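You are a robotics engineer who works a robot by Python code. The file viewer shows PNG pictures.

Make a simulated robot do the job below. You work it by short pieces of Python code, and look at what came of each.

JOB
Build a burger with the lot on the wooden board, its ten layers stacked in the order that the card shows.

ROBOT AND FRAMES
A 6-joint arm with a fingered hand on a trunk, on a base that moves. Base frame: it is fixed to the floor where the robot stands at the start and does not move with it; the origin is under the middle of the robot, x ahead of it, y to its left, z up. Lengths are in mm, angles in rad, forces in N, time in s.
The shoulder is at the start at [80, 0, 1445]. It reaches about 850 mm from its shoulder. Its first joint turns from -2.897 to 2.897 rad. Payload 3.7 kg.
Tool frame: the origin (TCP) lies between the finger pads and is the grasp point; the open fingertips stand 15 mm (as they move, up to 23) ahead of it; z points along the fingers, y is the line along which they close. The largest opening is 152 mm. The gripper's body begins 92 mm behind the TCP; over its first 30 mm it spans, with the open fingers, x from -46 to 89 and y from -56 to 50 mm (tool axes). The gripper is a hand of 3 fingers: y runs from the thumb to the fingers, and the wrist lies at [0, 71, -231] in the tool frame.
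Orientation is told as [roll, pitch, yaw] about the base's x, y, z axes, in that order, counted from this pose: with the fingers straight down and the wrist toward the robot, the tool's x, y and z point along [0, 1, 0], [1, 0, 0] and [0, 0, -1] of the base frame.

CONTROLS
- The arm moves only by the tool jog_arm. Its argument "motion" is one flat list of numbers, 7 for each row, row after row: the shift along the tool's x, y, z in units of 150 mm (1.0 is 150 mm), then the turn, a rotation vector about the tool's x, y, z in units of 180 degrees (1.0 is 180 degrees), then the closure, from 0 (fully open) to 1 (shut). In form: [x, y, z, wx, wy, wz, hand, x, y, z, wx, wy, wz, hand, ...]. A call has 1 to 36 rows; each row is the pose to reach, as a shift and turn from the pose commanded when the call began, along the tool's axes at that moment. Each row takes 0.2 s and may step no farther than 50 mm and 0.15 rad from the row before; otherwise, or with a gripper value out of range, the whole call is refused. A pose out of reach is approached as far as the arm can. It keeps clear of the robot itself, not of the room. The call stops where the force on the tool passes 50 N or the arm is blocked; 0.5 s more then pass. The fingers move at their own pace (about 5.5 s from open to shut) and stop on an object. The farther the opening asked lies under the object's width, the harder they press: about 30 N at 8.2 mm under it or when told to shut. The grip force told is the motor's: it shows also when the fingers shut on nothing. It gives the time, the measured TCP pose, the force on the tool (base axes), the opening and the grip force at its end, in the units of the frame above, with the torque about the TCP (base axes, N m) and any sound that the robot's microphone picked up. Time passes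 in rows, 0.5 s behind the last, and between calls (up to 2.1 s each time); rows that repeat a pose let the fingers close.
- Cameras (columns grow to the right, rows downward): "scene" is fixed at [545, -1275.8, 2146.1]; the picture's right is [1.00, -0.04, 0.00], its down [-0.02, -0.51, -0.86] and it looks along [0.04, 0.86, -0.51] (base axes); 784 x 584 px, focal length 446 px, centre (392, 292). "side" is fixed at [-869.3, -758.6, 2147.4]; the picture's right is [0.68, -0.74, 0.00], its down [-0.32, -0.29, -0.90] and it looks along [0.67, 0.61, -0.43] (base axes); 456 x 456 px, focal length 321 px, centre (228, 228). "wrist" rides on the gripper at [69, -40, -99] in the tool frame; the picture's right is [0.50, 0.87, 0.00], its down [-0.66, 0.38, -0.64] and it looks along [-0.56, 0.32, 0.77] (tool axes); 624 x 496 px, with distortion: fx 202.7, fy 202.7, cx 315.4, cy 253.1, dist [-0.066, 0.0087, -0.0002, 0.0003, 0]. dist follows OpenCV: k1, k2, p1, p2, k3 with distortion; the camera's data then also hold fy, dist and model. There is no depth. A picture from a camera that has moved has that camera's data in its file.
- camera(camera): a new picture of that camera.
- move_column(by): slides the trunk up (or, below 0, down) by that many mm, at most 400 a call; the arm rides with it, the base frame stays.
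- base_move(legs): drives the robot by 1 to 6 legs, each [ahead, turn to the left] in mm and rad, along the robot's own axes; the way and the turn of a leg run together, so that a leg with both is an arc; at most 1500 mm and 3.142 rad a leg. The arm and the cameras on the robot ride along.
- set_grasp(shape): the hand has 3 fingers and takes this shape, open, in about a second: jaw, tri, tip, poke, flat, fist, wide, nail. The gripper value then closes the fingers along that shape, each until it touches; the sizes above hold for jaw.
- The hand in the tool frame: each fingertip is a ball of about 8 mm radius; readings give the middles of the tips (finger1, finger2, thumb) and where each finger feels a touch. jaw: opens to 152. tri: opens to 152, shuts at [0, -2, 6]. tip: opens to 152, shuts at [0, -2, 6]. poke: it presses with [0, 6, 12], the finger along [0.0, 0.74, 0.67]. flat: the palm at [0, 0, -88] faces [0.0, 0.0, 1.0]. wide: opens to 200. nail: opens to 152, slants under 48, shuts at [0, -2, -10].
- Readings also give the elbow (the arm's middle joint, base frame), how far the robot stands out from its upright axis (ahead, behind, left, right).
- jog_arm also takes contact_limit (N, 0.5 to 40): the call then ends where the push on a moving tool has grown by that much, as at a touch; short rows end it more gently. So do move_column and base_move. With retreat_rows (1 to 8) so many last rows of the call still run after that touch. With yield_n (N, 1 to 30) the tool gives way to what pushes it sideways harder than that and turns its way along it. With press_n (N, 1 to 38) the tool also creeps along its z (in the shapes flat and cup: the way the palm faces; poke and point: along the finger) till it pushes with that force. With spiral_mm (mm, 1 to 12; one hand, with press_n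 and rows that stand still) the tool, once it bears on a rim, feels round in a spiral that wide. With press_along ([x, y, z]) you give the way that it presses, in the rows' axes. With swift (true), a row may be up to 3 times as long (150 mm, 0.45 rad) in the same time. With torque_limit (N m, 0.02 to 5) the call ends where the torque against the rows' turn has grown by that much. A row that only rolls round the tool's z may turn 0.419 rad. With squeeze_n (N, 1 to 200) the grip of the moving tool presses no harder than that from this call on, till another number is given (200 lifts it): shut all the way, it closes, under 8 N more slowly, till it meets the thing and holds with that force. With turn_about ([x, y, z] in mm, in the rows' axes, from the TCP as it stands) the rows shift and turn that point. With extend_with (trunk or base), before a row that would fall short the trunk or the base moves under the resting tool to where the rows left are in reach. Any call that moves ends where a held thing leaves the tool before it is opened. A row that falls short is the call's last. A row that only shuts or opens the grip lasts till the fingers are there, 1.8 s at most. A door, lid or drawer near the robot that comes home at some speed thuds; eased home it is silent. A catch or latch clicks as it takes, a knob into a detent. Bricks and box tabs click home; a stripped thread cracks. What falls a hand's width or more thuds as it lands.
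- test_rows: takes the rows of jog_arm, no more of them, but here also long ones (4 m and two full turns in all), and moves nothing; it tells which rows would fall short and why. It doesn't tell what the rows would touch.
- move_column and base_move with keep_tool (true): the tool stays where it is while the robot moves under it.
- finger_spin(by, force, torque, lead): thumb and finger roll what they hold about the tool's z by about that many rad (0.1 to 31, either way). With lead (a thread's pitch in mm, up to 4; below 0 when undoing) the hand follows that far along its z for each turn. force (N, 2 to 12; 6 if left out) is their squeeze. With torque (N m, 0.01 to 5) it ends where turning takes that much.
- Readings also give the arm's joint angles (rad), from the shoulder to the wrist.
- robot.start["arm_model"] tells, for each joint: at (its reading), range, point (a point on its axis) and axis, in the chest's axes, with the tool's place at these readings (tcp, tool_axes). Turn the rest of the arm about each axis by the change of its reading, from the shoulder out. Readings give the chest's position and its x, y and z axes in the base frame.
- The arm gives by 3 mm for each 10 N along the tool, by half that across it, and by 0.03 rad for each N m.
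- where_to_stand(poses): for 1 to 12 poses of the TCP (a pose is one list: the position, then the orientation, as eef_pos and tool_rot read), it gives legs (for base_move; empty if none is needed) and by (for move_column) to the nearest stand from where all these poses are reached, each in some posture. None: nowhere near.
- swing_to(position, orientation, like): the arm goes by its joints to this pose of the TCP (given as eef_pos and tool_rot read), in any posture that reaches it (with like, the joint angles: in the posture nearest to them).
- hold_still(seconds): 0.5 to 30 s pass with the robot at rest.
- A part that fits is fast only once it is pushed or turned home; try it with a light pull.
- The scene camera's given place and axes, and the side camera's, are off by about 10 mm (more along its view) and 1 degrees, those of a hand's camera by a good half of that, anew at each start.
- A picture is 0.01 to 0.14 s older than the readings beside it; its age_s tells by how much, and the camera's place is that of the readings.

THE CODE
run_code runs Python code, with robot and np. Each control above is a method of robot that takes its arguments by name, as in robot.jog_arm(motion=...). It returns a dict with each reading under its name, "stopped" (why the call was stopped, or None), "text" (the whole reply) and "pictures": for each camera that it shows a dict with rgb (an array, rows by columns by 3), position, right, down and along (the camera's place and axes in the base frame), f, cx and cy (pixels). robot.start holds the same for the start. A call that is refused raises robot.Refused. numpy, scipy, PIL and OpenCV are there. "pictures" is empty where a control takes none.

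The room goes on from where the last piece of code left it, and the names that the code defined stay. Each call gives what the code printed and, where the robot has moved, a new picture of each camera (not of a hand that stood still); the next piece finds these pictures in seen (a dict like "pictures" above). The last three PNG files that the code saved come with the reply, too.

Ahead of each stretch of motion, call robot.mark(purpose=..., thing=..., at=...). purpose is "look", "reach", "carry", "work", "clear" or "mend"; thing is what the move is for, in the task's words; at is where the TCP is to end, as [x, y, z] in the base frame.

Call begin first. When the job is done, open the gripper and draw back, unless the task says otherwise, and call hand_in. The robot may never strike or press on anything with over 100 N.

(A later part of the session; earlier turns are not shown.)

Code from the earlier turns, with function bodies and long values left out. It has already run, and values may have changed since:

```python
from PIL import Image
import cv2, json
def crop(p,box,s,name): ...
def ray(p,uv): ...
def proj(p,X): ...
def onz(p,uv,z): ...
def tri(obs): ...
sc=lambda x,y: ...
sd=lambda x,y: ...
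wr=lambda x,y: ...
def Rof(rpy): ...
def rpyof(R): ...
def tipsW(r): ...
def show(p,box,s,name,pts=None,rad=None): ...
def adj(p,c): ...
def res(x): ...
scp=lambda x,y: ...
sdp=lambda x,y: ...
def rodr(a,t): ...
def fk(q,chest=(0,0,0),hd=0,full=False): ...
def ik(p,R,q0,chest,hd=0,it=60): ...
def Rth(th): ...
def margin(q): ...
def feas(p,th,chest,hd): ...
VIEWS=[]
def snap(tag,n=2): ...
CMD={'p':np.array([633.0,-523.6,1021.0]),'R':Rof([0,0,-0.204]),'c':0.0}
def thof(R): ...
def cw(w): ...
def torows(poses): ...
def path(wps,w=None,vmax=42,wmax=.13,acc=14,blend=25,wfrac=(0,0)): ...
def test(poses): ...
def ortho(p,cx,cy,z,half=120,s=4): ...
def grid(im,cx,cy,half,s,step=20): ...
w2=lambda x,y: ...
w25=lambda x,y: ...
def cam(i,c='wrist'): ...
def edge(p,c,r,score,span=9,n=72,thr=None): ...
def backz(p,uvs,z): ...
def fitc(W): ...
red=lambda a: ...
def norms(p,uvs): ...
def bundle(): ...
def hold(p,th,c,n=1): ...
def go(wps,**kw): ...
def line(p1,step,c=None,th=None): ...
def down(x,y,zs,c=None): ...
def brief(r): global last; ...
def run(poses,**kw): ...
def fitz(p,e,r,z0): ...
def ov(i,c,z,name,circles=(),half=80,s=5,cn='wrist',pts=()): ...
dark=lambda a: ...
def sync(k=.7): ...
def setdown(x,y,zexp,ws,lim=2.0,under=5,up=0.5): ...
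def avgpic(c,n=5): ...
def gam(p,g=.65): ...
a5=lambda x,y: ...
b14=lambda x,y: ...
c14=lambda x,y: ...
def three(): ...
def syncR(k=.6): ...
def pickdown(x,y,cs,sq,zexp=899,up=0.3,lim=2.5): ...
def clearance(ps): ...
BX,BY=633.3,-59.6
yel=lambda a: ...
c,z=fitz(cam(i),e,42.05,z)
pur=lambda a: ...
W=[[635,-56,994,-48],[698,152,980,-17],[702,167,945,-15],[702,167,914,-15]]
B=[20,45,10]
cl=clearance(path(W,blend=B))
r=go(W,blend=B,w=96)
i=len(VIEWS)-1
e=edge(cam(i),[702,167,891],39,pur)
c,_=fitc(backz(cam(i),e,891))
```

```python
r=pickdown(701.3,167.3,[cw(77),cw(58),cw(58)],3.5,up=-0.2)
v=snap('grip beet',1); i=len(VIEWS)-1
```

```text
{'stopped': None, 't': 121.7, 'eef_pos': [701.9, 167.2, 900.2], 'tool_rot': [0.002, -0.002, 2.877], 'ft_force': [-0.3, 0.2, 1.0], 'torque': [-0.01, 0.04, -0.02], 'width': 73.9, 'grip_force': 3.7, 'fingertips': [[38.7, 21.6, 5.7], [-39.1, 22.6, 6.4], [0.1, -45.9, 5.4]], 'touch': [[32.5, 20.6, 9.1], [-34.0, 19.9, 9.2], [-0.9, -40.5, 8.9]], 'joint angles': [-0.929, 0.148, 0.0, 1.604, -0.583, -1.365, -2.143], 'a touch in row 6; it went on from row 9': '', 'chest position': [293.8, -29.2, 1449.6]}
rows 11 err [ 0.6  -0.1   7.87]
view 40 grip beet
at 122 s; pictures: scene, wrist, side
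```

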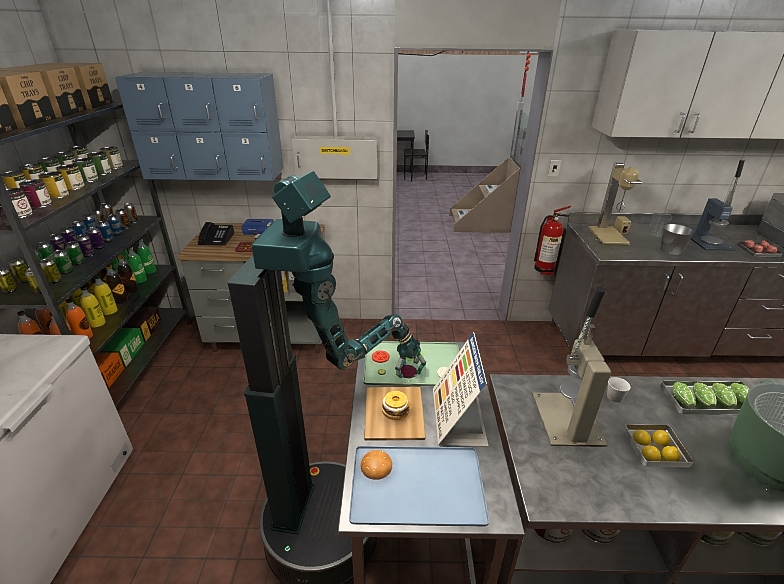

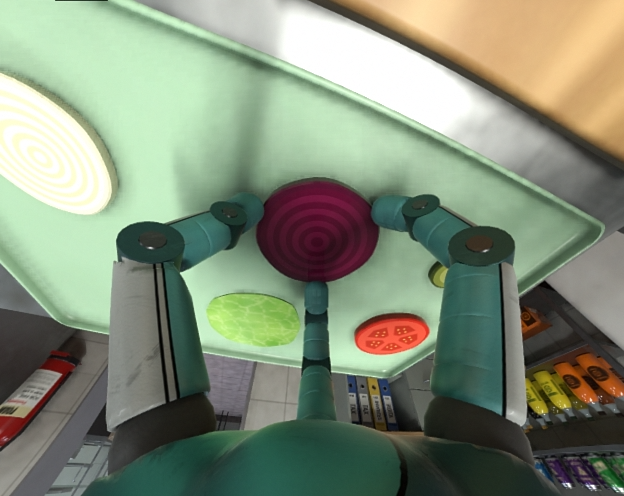

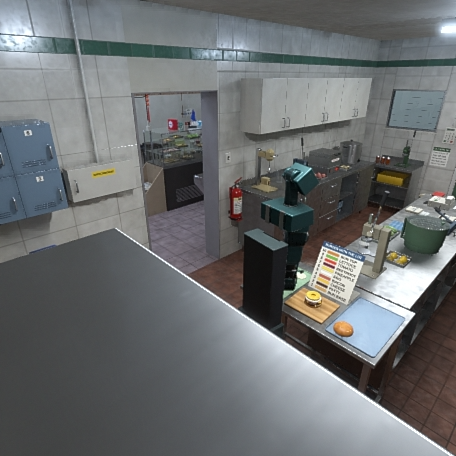

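```python
robot.mark(purpose='carry',thing='beetroot',at=[BX,BY,972])
x,y,z=CMD['p']
r=run(down(x,y,[z+3,z+9,z+18,z+26]))
v=snap('lift beet',1); i=len(VIEWS)-1
show(gam(cam(i)),(200,130,430,360),4,'a.png')
```

```text
{'stopped': 'stopped in row 4: the held thing left the tool; the commanded pose is now the measured one', 't': 122.8, 'eef_pos': [700.6, 167.9, 924.0], 'tool_rot': [0.0, -0.001, 2.877], 'ft_force': [-0.4, 0.0, -0.5], 'torque': [-0.02, -0.01, -0.03], 'width': 60.3, 'grip_force': 0.1, 'fingertips': [[32.0, 18.1, 5.7], [-32.0, 19.1, 6.0], [-0.6, -38.0, 6.2]], 'joint angles': [-0.93, 0.155, 0.0, 1.689, -0.574, -1.44, -2.192], 'chest position': [294.0, -29.0, 1449.6]}
rows 4 err [-1.    0.65 -2.2 ]
view 41 lift beet
at 123 s; pictures: scene, wrist, side, a.png
```

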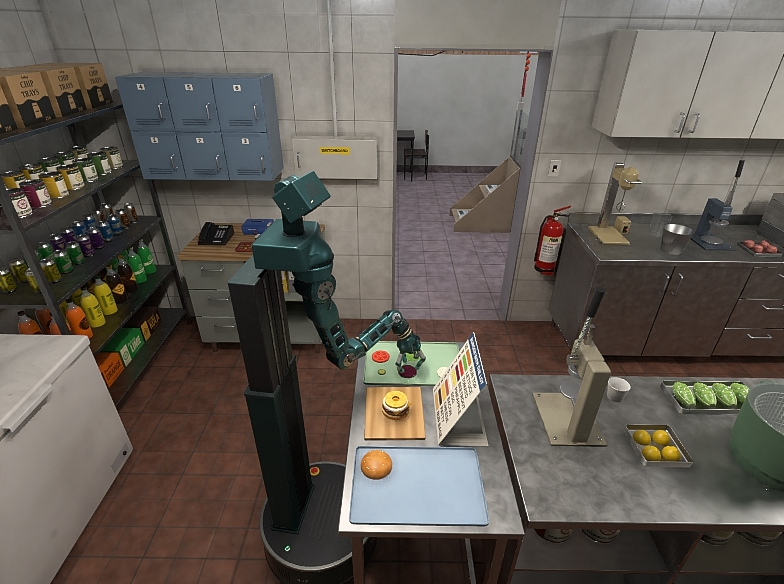

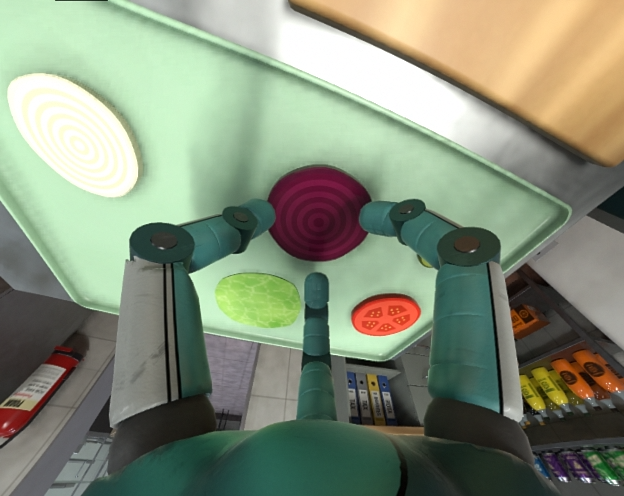

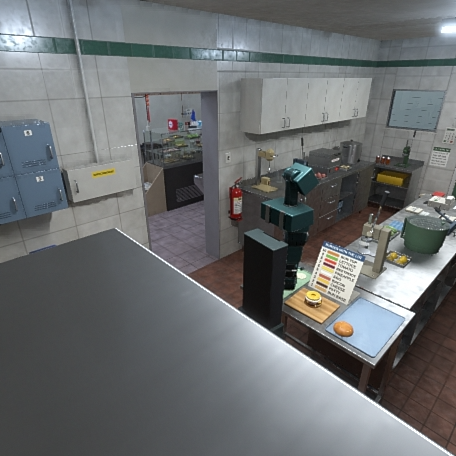

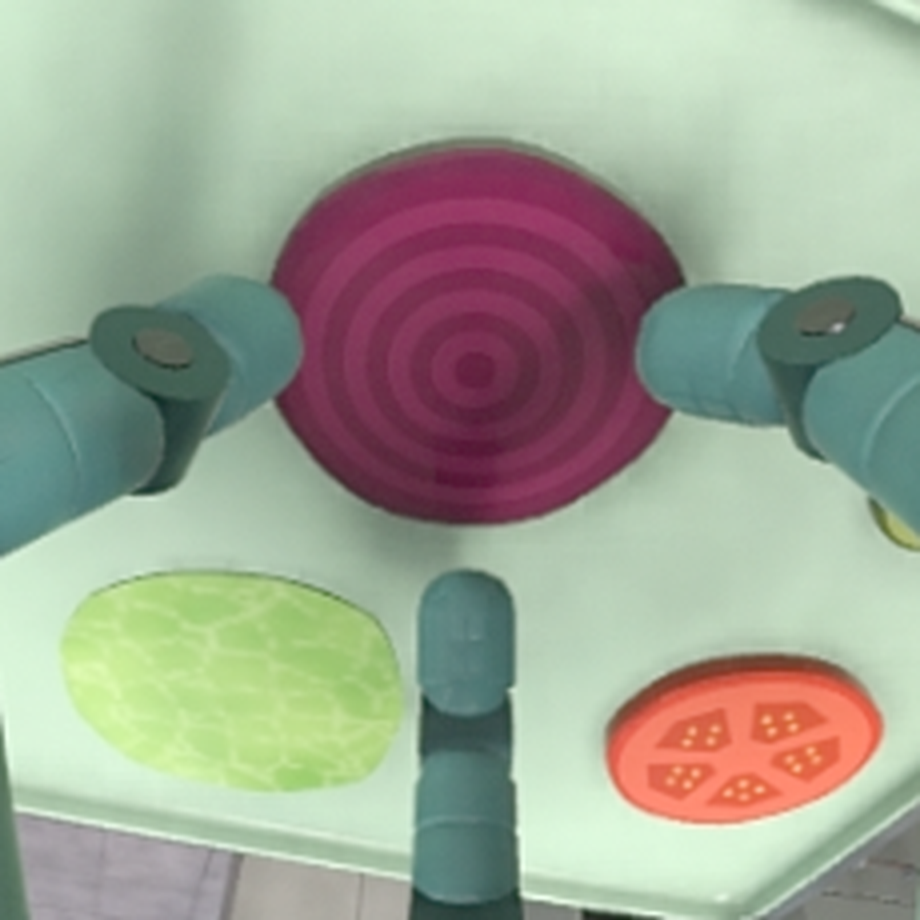

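```python
e=edge(cam(41),[702,167,891],39,pur); c,_=fitc(backz(cam(41),e,891)); print(c,_)
robot.mark(purpose='mend',thing='beetroot',at=[float(c[0]),float(c[1]),899])
r=brief(robot.set_grasp(shape='nail')); CMD['c']=0
r=run(down(c[0],c[1],[921,918],c=cw(90))+down(c[0],c[1],[918],c=cw(90)),squeeze_n=8)
v=snap('nail over beet',1); i=len(VIEWS)-1
```

```text
[697.92 170.05  40.1 ] 0.37534833141084434
{'stopped': None, 't': 123.7, 'eef_pos': [700.7, 168.0, 923.8], 'tool_rot': [0.002, -0.002, 2.877], 'ft_force': [0.3, -0.7, -0.2], 'torque': [-0.05, -0.03, 0.01], 'width': 141.6, 'grip_force': 0.0, 'fingertips': [[68.9, 40.2, 7.5], [-71.7, 41.7, 7.2], [0.2, -82.0, 7.4]], 'joint angles': [-0.93, 0.155, 0.0, 1.688, -0.574, -1.44, -2.192], 'chest position': [294.1, -29.1, 1449.6]}
{'stopped': None, 't': 124.9, 'eef_pos': [697.6, 170.5, 918.2], 'tool_rot': [0.002, -0.002, 2.877], 'ft_force': [0.2, 0.6, -0.1], 'torque': [-0.02, 0.0, 0.02], 'width': 103.6, 'grip_force': 0.1, 'fingertips': [[49.0, 28.1, 6.0], [-48.3, 27.3, 6.3], [0.0, -60.5, 6.3]], 'joint angles': [-0.941, 0.152, 0.0, 1.67, -0.579, -1.428, -2.171], 'chest position': [294.0, -29.1, 1449.6]}
rows 3 err [-0.32  0.45  0.2 ]
view 42 nail over beet
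at 125 s; pictures: scene, wrist, side
```

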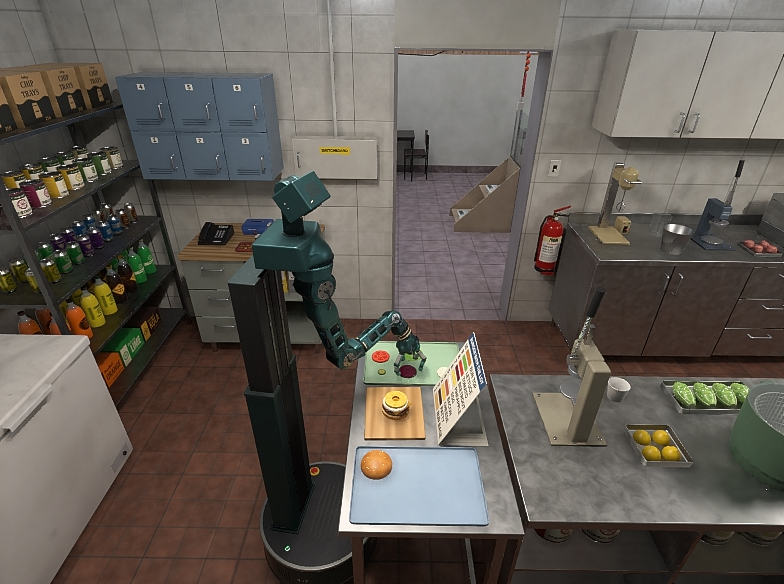

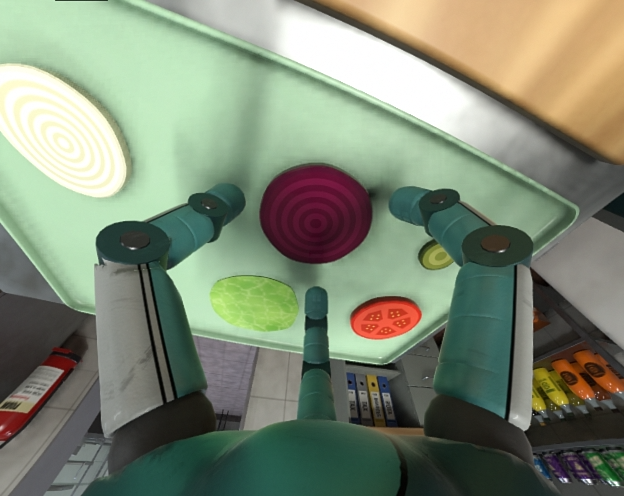

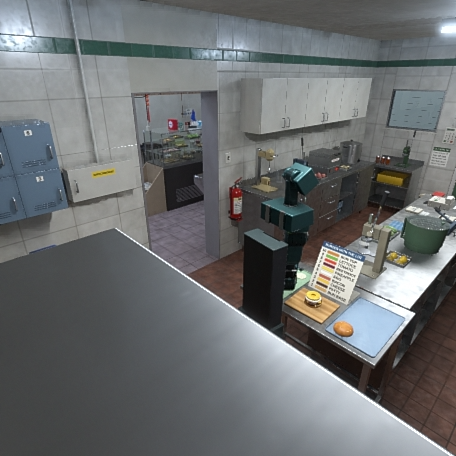

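```python
x,y=697.9,170.1
r=run(down(x,y,[912,905,901],c=cw(86)))
r=run(down(x,y,[901]*4,c=cw(86))+down(x,y,[901]*2,c=cw(62)),press_n=7,squeeze_n=5)
v=snap('grip beet 2',1); i=len(VIEWS)-1
Image.fromarray(np.vstack([np.array(Image.fromarray(gam(VIEWS[j]['wrist'])['rgb']).crop((190,160,440,320)).resize((1000,640),Image.LANCZOS)) for j in (40,i)])).save('a.png')
```

```text
{'stopped': None, 't': 126.2, 'eef_pos': [697.4, 168.7, 900.0], 'tool_rot': [0.002, -0.002, 2.877], 'ft_force': [0.3, 0.3, -0.2], 'torque': [-0.01, 0.01, -0.01], 'width': 85.9, 'grip_force': 0.1, 'fingertips': [[44.2, 24.6, 6.4], [-43.0, 25.1, 6.4], [-0.1, -52.2, 5.9]], 'joint angles': [-0.939, 0.145, 0.0, 1.613, -0.586, -1.374, -2.138], 'chest position': [294.1, -29.0, 1449.6]}
rows 3 err [-0.5 -1.4 -1. ]
{'stopped': None, 't': 128.1, 'eef_pos': [697.4, 169.8, 897.9], 'tool_rot': [0.0, -0.001, 2.875], 'ft_force': [-1.4, -1.6, 7.3], 'mean force': [-0.73, -0.4, 5.54], 'torque': [-0.08, 0.08, 0.03], 'width': 70.3, 'grip_force': 5.0, 'fingertips': [[40.5, 23.0, 4.5], [-38.0, 21.9, 4.3], [-0.3, -44.7, 5.4]], 'touch': [[35.7, 22.6, 8.7], [-34.2, 19.7, 6.4], [-0.7, -40.6, 8.3]], 'joint angles': [-0.939, 0.148, 0.0, 1.599, -0.588, -1.365, -2.131], 'chest position': [293.9, -29.8, 1450.0]}
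rows 6 err [-0.5 -0.3 -3.1]
view 43 grip beet 2
at 128 s; pictures: scene, wrist, side, a.png
```

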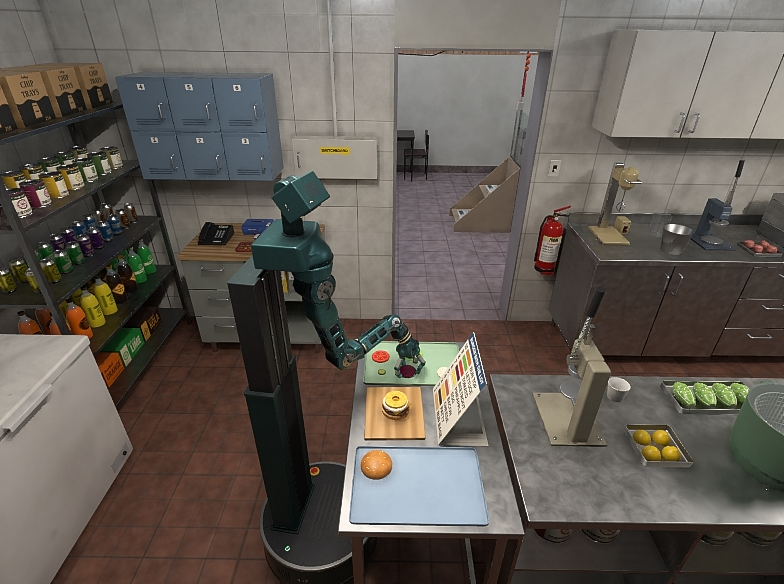

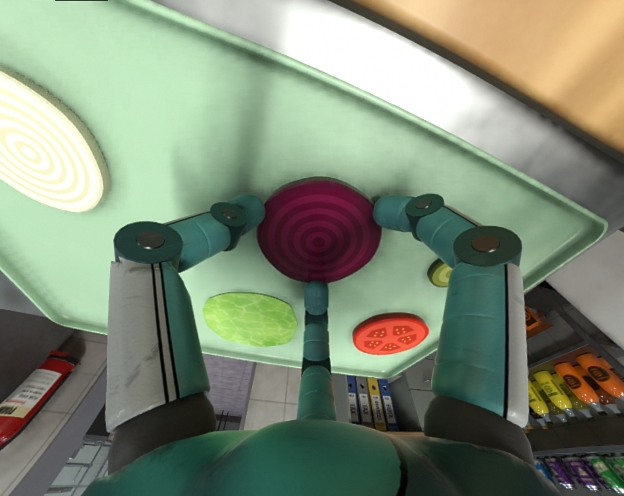

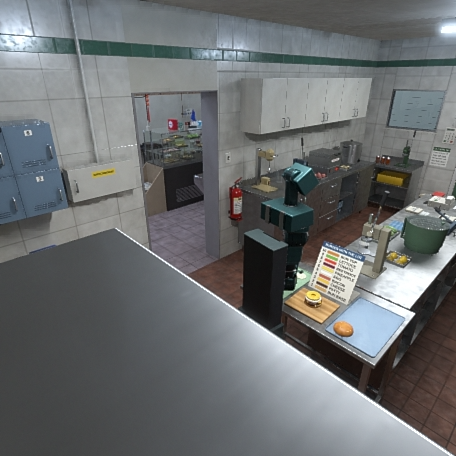

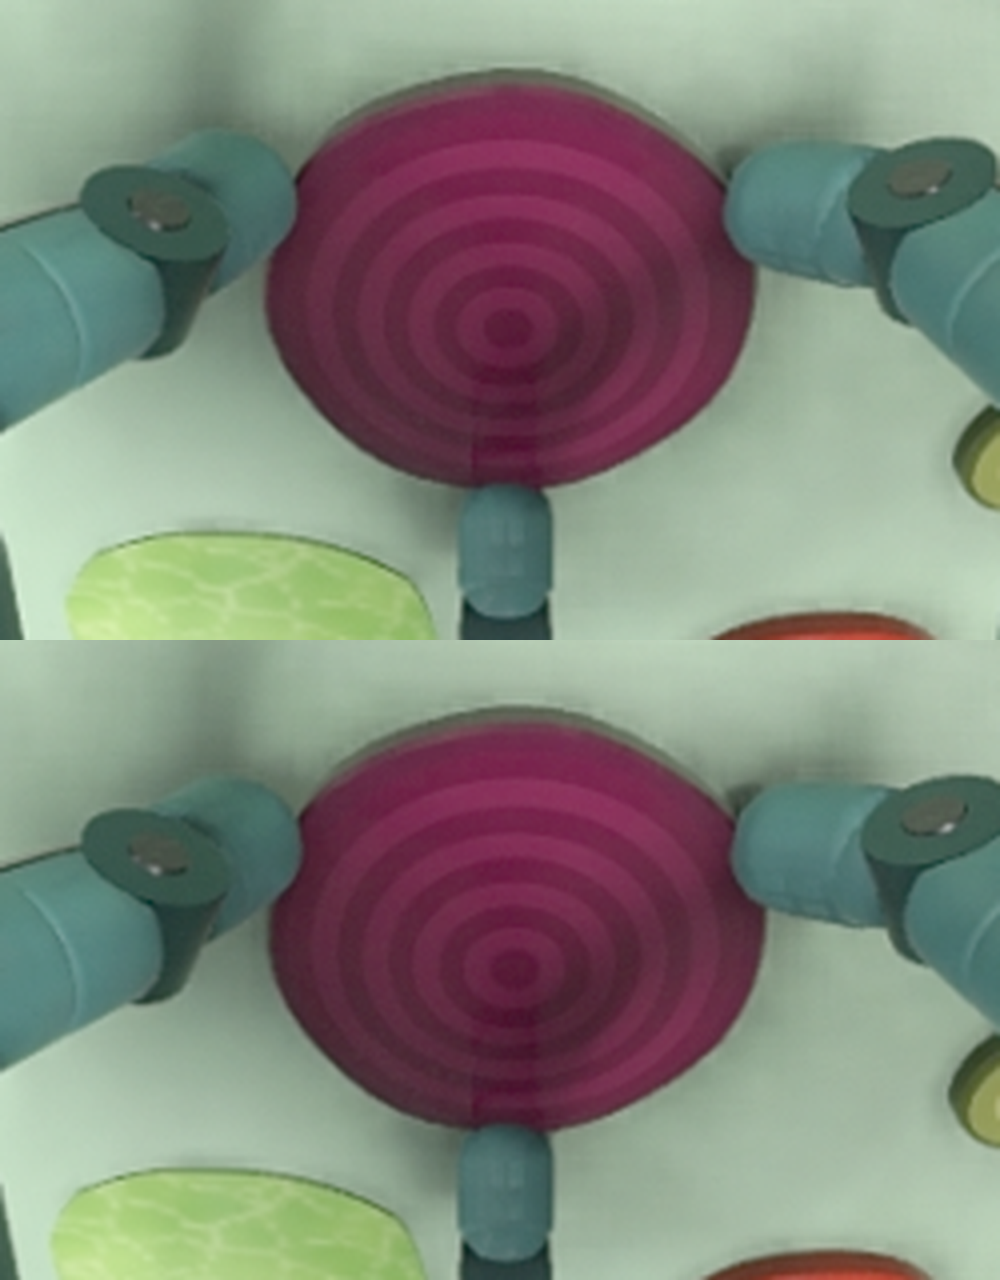

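```python
robot.mark(purpose='carry',thing='beetroot',at=[BX,BY,972])
x,y,z=CMD['p']
r=run(down(x,y,[z+3,z+8,z+14,z+19]))
v=snap('lift beet 2',1); i=len(VIEWS)-1
show(gam(cam(i)),(200,130,430,360),4,'a.png')
```

```text
{'stopped': 'stopped in row 4: the held thing left the tool; the commanded pose is now the measured one', 't': 129.2, 'eef_pos': [697.5, 169.3, 914.0], 'tool_rot': [0.0, -0.002, 2.875], 'ft_force': [0.4, 0.0, -0.6], 'torque': [-0.01, 0.02, 0.03], 'width': 66.5, 'grip_force': 0.4, 'fingertips': [[33.4, 19.9, 2.4], [-32.5, 19.6, 1.2], [-0.5, -39.4, 2.2]], 'joint angles': [-0.939, 0.148, 0.0, 1.66, -0.581, -1.415, -2.166], 'chest position': [294.1, -29.8, 1449.5]}
rows 4 err [ 0.1 -0.5 -2.9]
view 44 lift beet 2
at 129 s; pictures: scene, wrist, side, a.png
```

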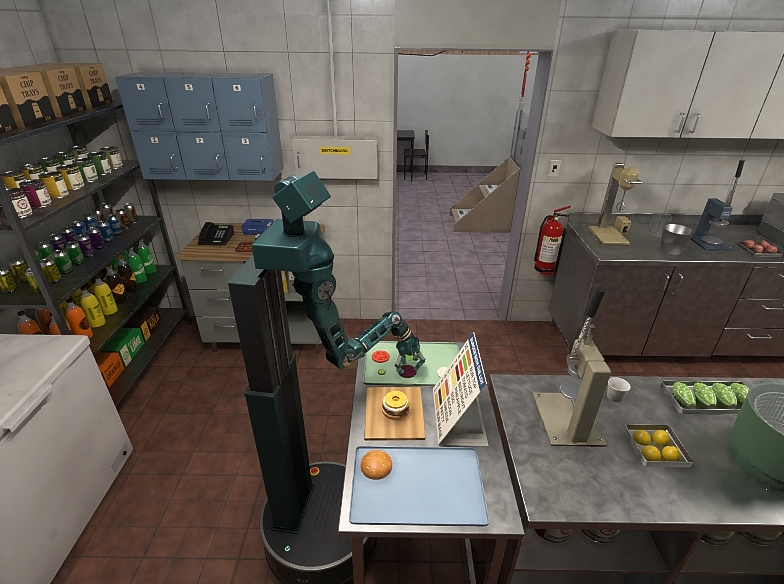

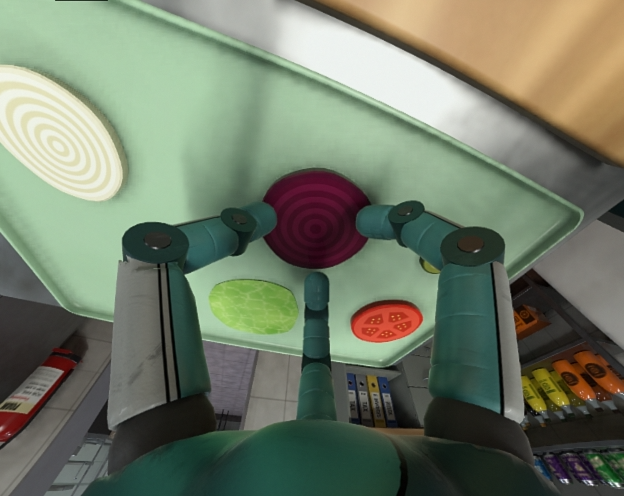

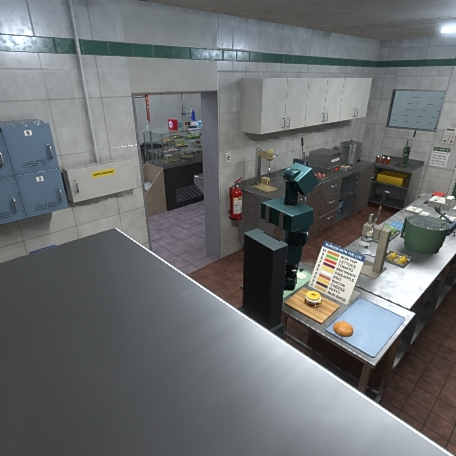

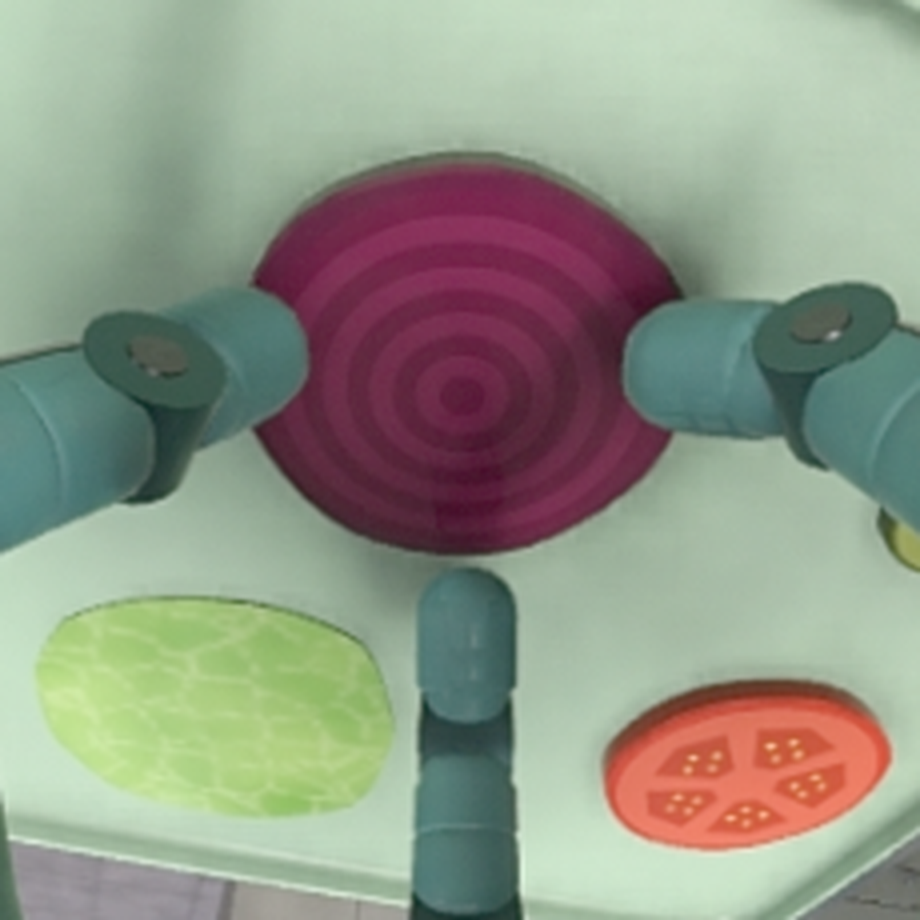

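```python
def sideview(p,c,half=50,s=10,h=30):
    c=np.array(c,float); d=c-p['position']; d/=np.linalg.norm(d); u=np.cross(d,[0,0,1]); u/=np.linalg.norm(u); w=np.cross(u,d)
    A,Bb=np.meshgrid(np.arange(-half,half,1/s),np.arange(h,-h,-1/s)); W=c+A[...,None]*u+Bb[...,None]*w; uv=proj(p,W).astype(np.float32)
    print('elev',np.degrees(np.arcsin(-d[2])).round(1),'dist',np.linalg.norm(c-p['position']).round())
    return cv2.remap(gam(p)['rgb'],uv[...,0],uv[...,1],cv2.INTER_CUBIC)
Image.fromarray(np.vstack([sideview(cam(14),[701.5,167,888]),sideview(cam(43),[587,272,888])])).save('a.png')
Image.fromarray(np.vstack([sideview(cam(4),[685.5,-414,891],60,8,40),sideview(cam(4),[825,-312,889],60,8,40)])).save('b.png')
e=edge(cam(44),[698,170,891],39,pur); c,_=fitc(backz(cam(44),e,891)); print(c,_)
```

```text
elev 25.5 dist 252.0
elev 25.8 dist 245.0
elev 36.9 dist 178.0
elev 28.0 dist 233.0
[698.5  169.37  39.75] 0.39528227142558947
at 129 s; pictures: a.png, b.png
```

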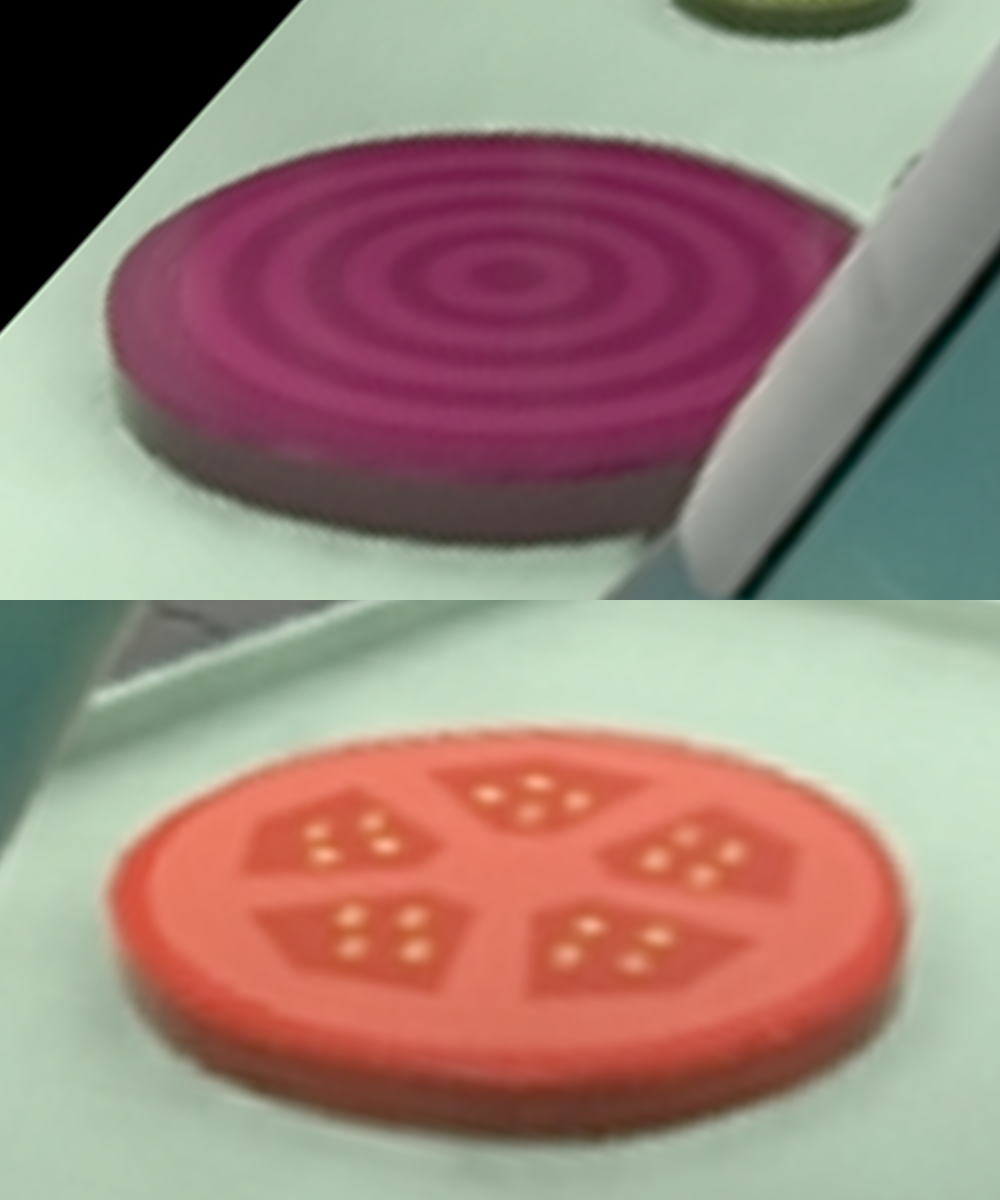

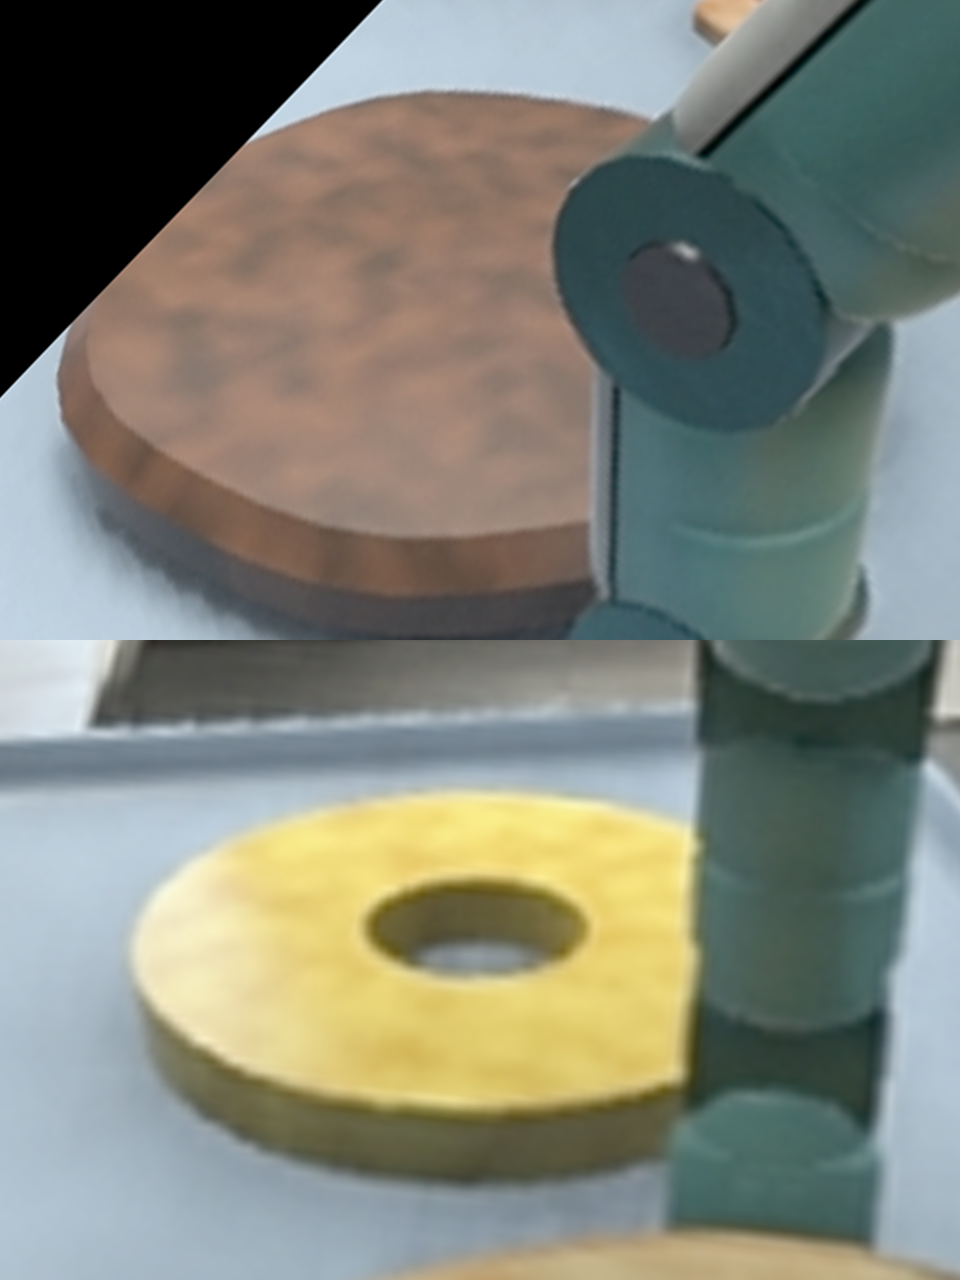

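```python
x,y=698.4,169.6
robot.mark(purpose='mend',thing='beetroot',at=[x,y,900])
ps=[(CMD['p'],CMD['R'],cw(86))]+down(x,y,[909,903,900.3],c=cw(86))+down(x,y,[900.3]*2,c=cw(52))+down(x,y,list(900.3+.3*np.arange(1,11)),c=cw(52))
r=run(ps,squeeze_n=5)
v=snap('grip beet 3',1); i=len(VIEWS)-1
show(gam(cam(i)),(200,130,430,360),4,'a.png')
```

```text
{'stopped': None, 't': 135.3, 'eef_pos': [697.3, 169.7, 901.9], 'tool_rot': [0.002, -0.002, 2.875], 'ft_force': [-0.5, -0.2, 0.1], 'torque': [-0.02, 0.01, -0.01], 'width': 51.8, 'grip_force': 0.0, 'fingertips': [[29.6, 17.3, -8.3], [-30.1, 16.8, -7.3], [-0.4, -35.0, -7.8]], 'joint angles': [-0.939, 0.148, 0.0, 1.618, -0.585, -1.381, -2.143], 'chest position': [293.9, -29.8, 1449.5]}
rows 16 err [-1.1  0.1 -1.4]
view 45 grip beet 3
at 135 s; pictures: scene, wrist, side, a.png
```

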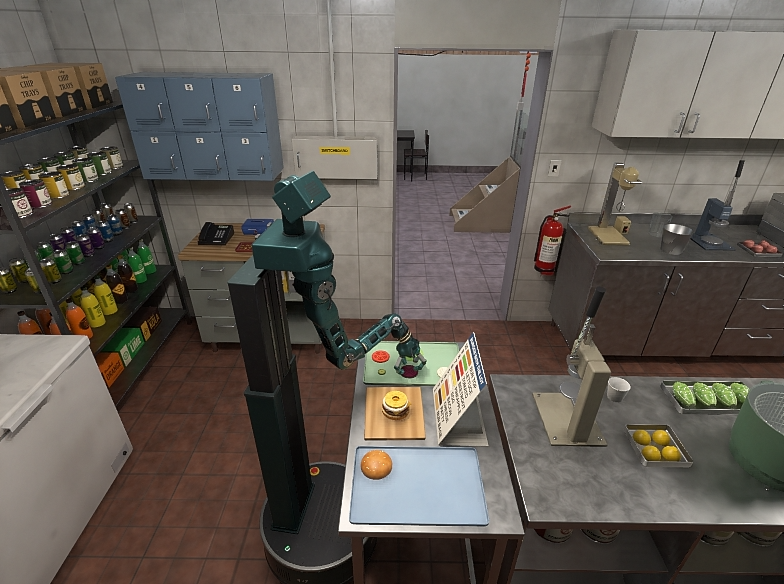

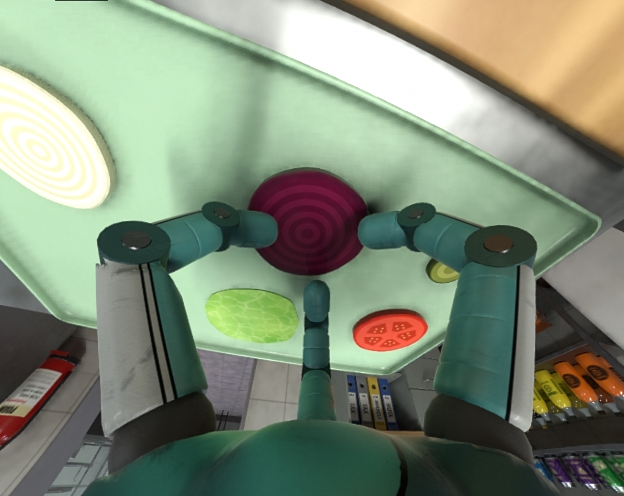

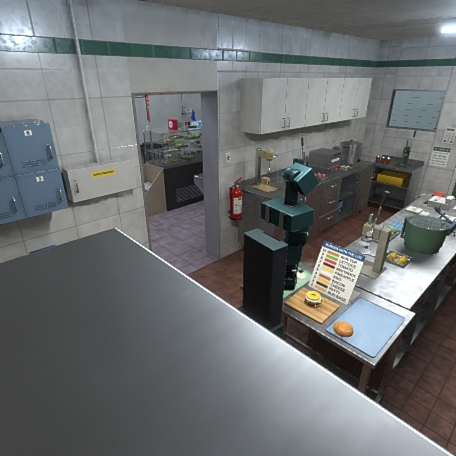

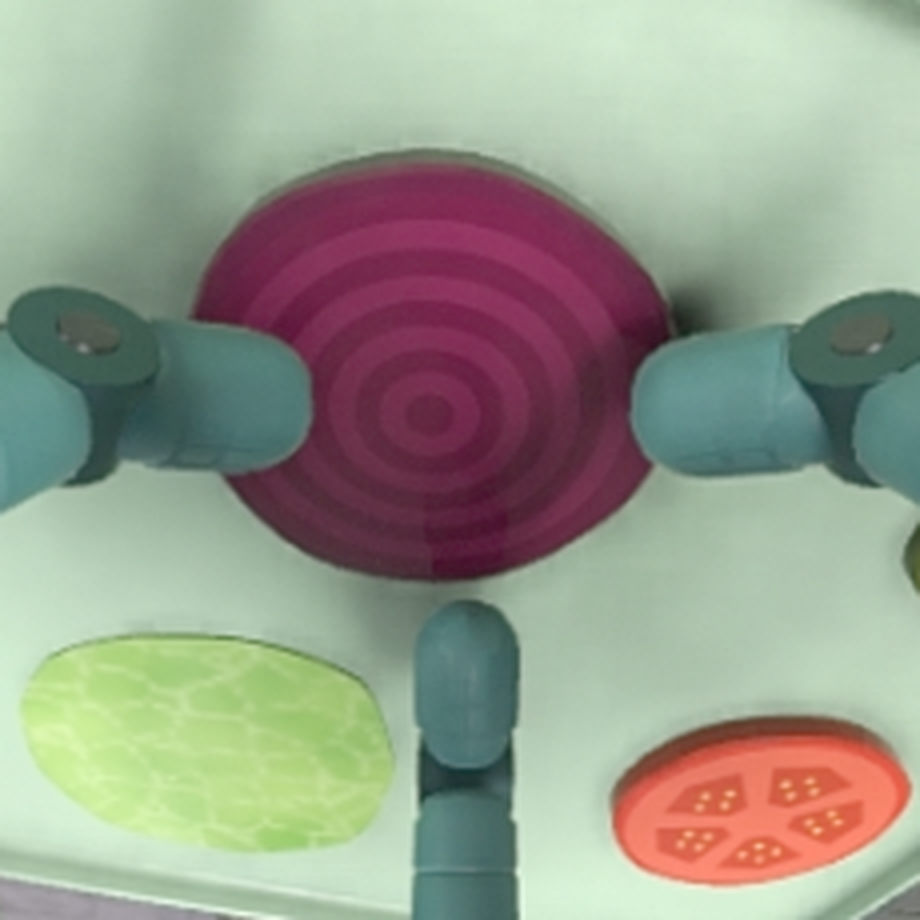

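```python
e=edge(cam(45),[702,165,891],39,pur); c,_=fitc(backz(cam(45),e,891)); print(c,_)
x,y=float(c[0]),float(c[1])+.4
robot.mark(purpose='mend',thing='beetroot',at=[x,y,903])
r=run(down(x,y,[908,914]))
r=brief(robot.set_grasp(shape='jaw')); CMD['c']=0
zs=[914,914,909,905,902.5,901,899.5,898,896.5,895]
ps=down(x,y,zs,c=cw(86))+down(x,y,[897.8],c=cw(86))+down(x,y,[897.8]*3,c=cw(48))
r=run(ps,contact_limit=2.5,retreat_rows=4,squeeze_n=5); CMD['p']=np.array([x,y,r['eef_pos'][2]])
v=snap('grip beet 4',1); i=len(VIEWS)-1
show(gam(cam(i)),(200,130,430,360),4,'a.png')
```

```text
[703.77 167.9   39.93] 0.3602474753644742
{'stopped': None, 't': 136.0, 'eef_pos': [702.7, 167.9, 914.1], 'tool_rot': [0.0, -0.001, 2.877], 'ft_force': [-0.7, 1.0, 0.1], 'torque': [-0.03, -0.01, -0.01], 'width': 51.8, 'grip_force': 0.1, 'fingertips': [[29.6, 17.3, -8.3], [-30.1, 16.8, -7.3], [-0.4, -35.0, -7.8]], 'joint angles': [-0.927, 0.159, 0.0, 1.644, -0.576, -1.405, -2.173], 'chest position': [294.0, -29.8, 1449.5]}
rows 2 err [-1.07 -0.4   0.1 ]
{'stopped': None, 't': 136.9, 'eef_pos': [702.4, 167.7, 913.9], 'tool_rot': [0.002, -0.002, 2.877], 'ft_force': [0.2, -0.7, 0.1], 'torque': [0.04, -0.02, 0.0], 'width': 141.3, 'grip_force': 0.0, 'fingertips': [[71.6, 42.3, 6.2], [-72.2, 42.2, 6.0], [-0.3, -80.0, 7.3]], 'joint angles': [-0.927, 0.159, 0.0, 1.642, -0.576, -1.405, -2.173], 'chest position': [293.8, -29.9, 1449.5]}
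{'stopped': None, 't': 142.1, 'eef_pos': [703.0, 168.3, 905.7], 'tool_rot': [0.0, 0.001, 2.876], 'ft_force': [-0.7, -0.1, 5.4], 'torque': [-0.01, 0.02, -0.03], 'width': 64.2, 'grip_force': 4.6, 'fingertips': [[33.8, 20.1, 6.0], [-34.6, 20.5, 5.3], [0.4, -36.9, 4.9]], 'touch': [[32.7, 21.2, 14.2], [-33.3, 21.6, 13.8], [-2.1, -38.0, 13.9]], 'joint angles': [-0.923, 0.155, 0.0, 1.613, -0.578, -1.374, -2.155], 'a touch in row 9; it went on from row 11': '', 'chest position': [293.8, -29.3, 1449.6]}
rows 14 err [-0.77  0.    7.9 ]
view 46 grip beet 4
at 142 s; pictures: scene, wrist, side, a.png
```

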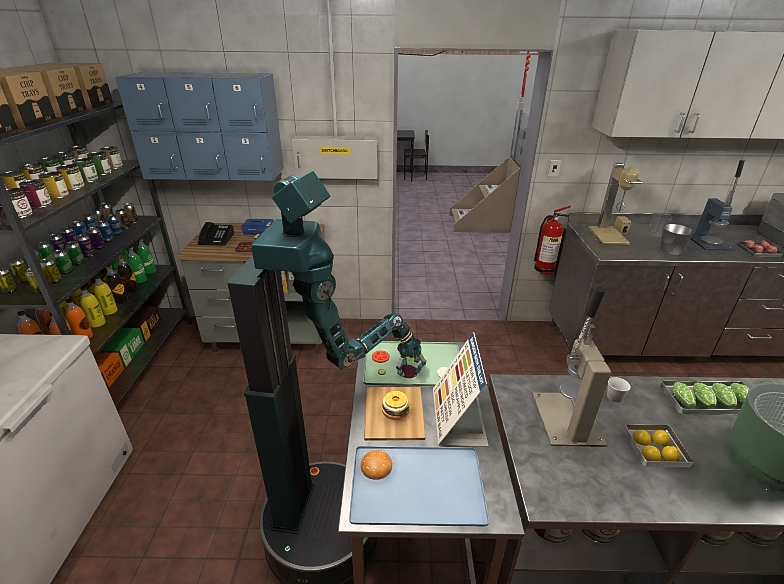

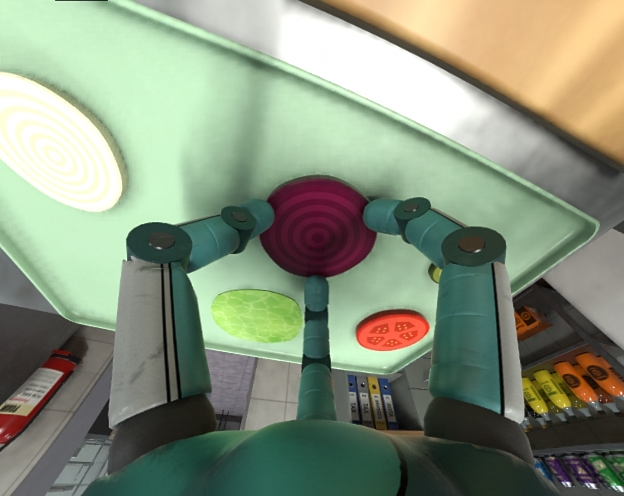

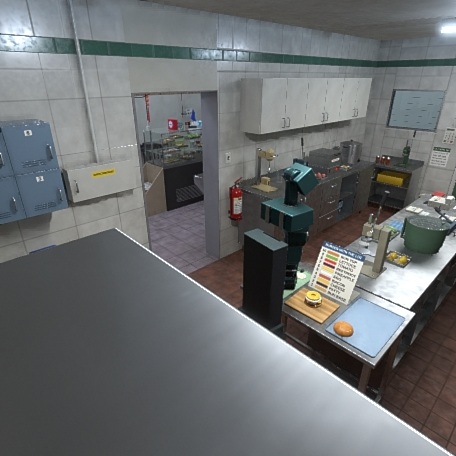

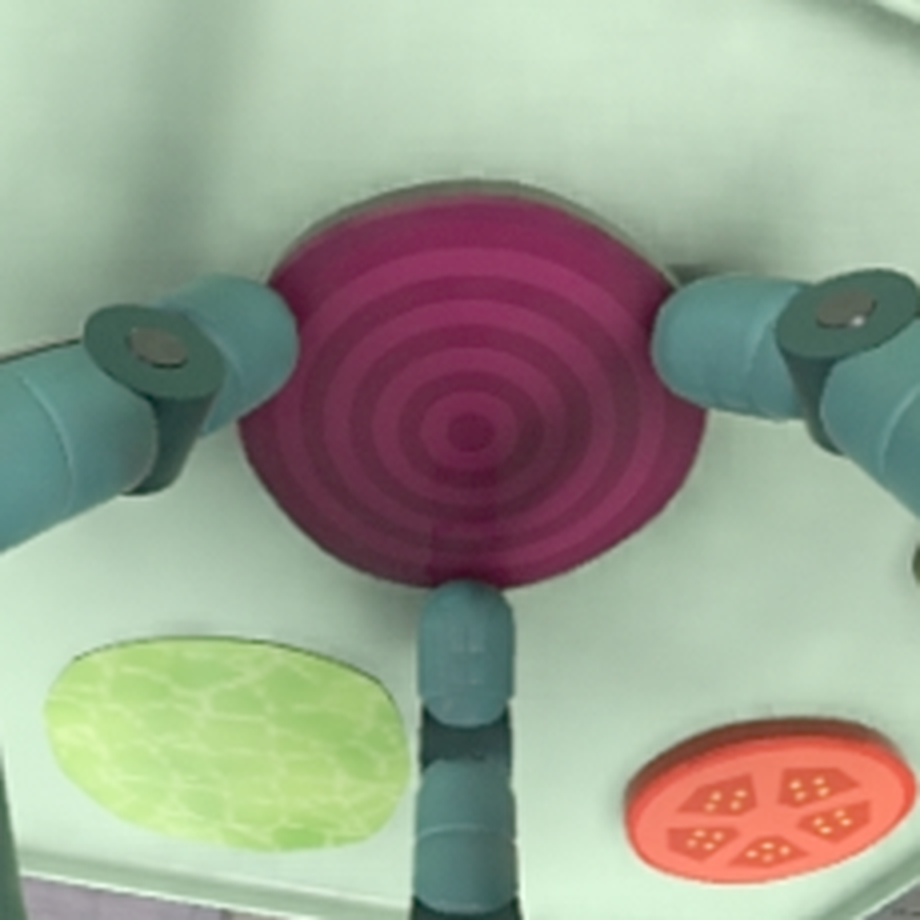

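```python
robot.mark(purpose='carry',thing='beetroot',at=[BX,BY,976])
x,y,z=CMD['p']
r=run(down(x,y,[z+.5,z+1,z+1.6,z+2.4,z+3.5,z+5.5,z+9,z+14]))
v=snap('lift beet 4',1); i=len(VIEWS)-1
show(gam(cam(i)),(200,130,430,360),4,'a.png')
```

```text
{'stopped': 'stopped in row 8: the held thing left the tool; the commanded pose is now the measured one', 't': 143.9, 'eef_pos': [702.8, 167.9, 914.2], 'tool_rot': [0.002, 0.001, 2.876], 'ft_force': [0.7, 0.5, -0.9], 'torque': [0.01, -0.02, 0.01], 'width': 53.1, 'grip_force': 0.1, 'fingertips': [[28.3, 16.1, 5.5], [-29.2, 16.3, 5.7], [0.7, -34.3, 6.2]], 'joint angles': [-0.929, 0.159, 0.0, 1.648, -0.576, -1.408, -2.175], 'chest position': [294.3, -28.9, 1450.5]}
rows 8 err [-0.97 -0.4  -5.5 ]
view 47 lift beet 4
at 144 s; pictures: scene, wrist, side, a.png
```

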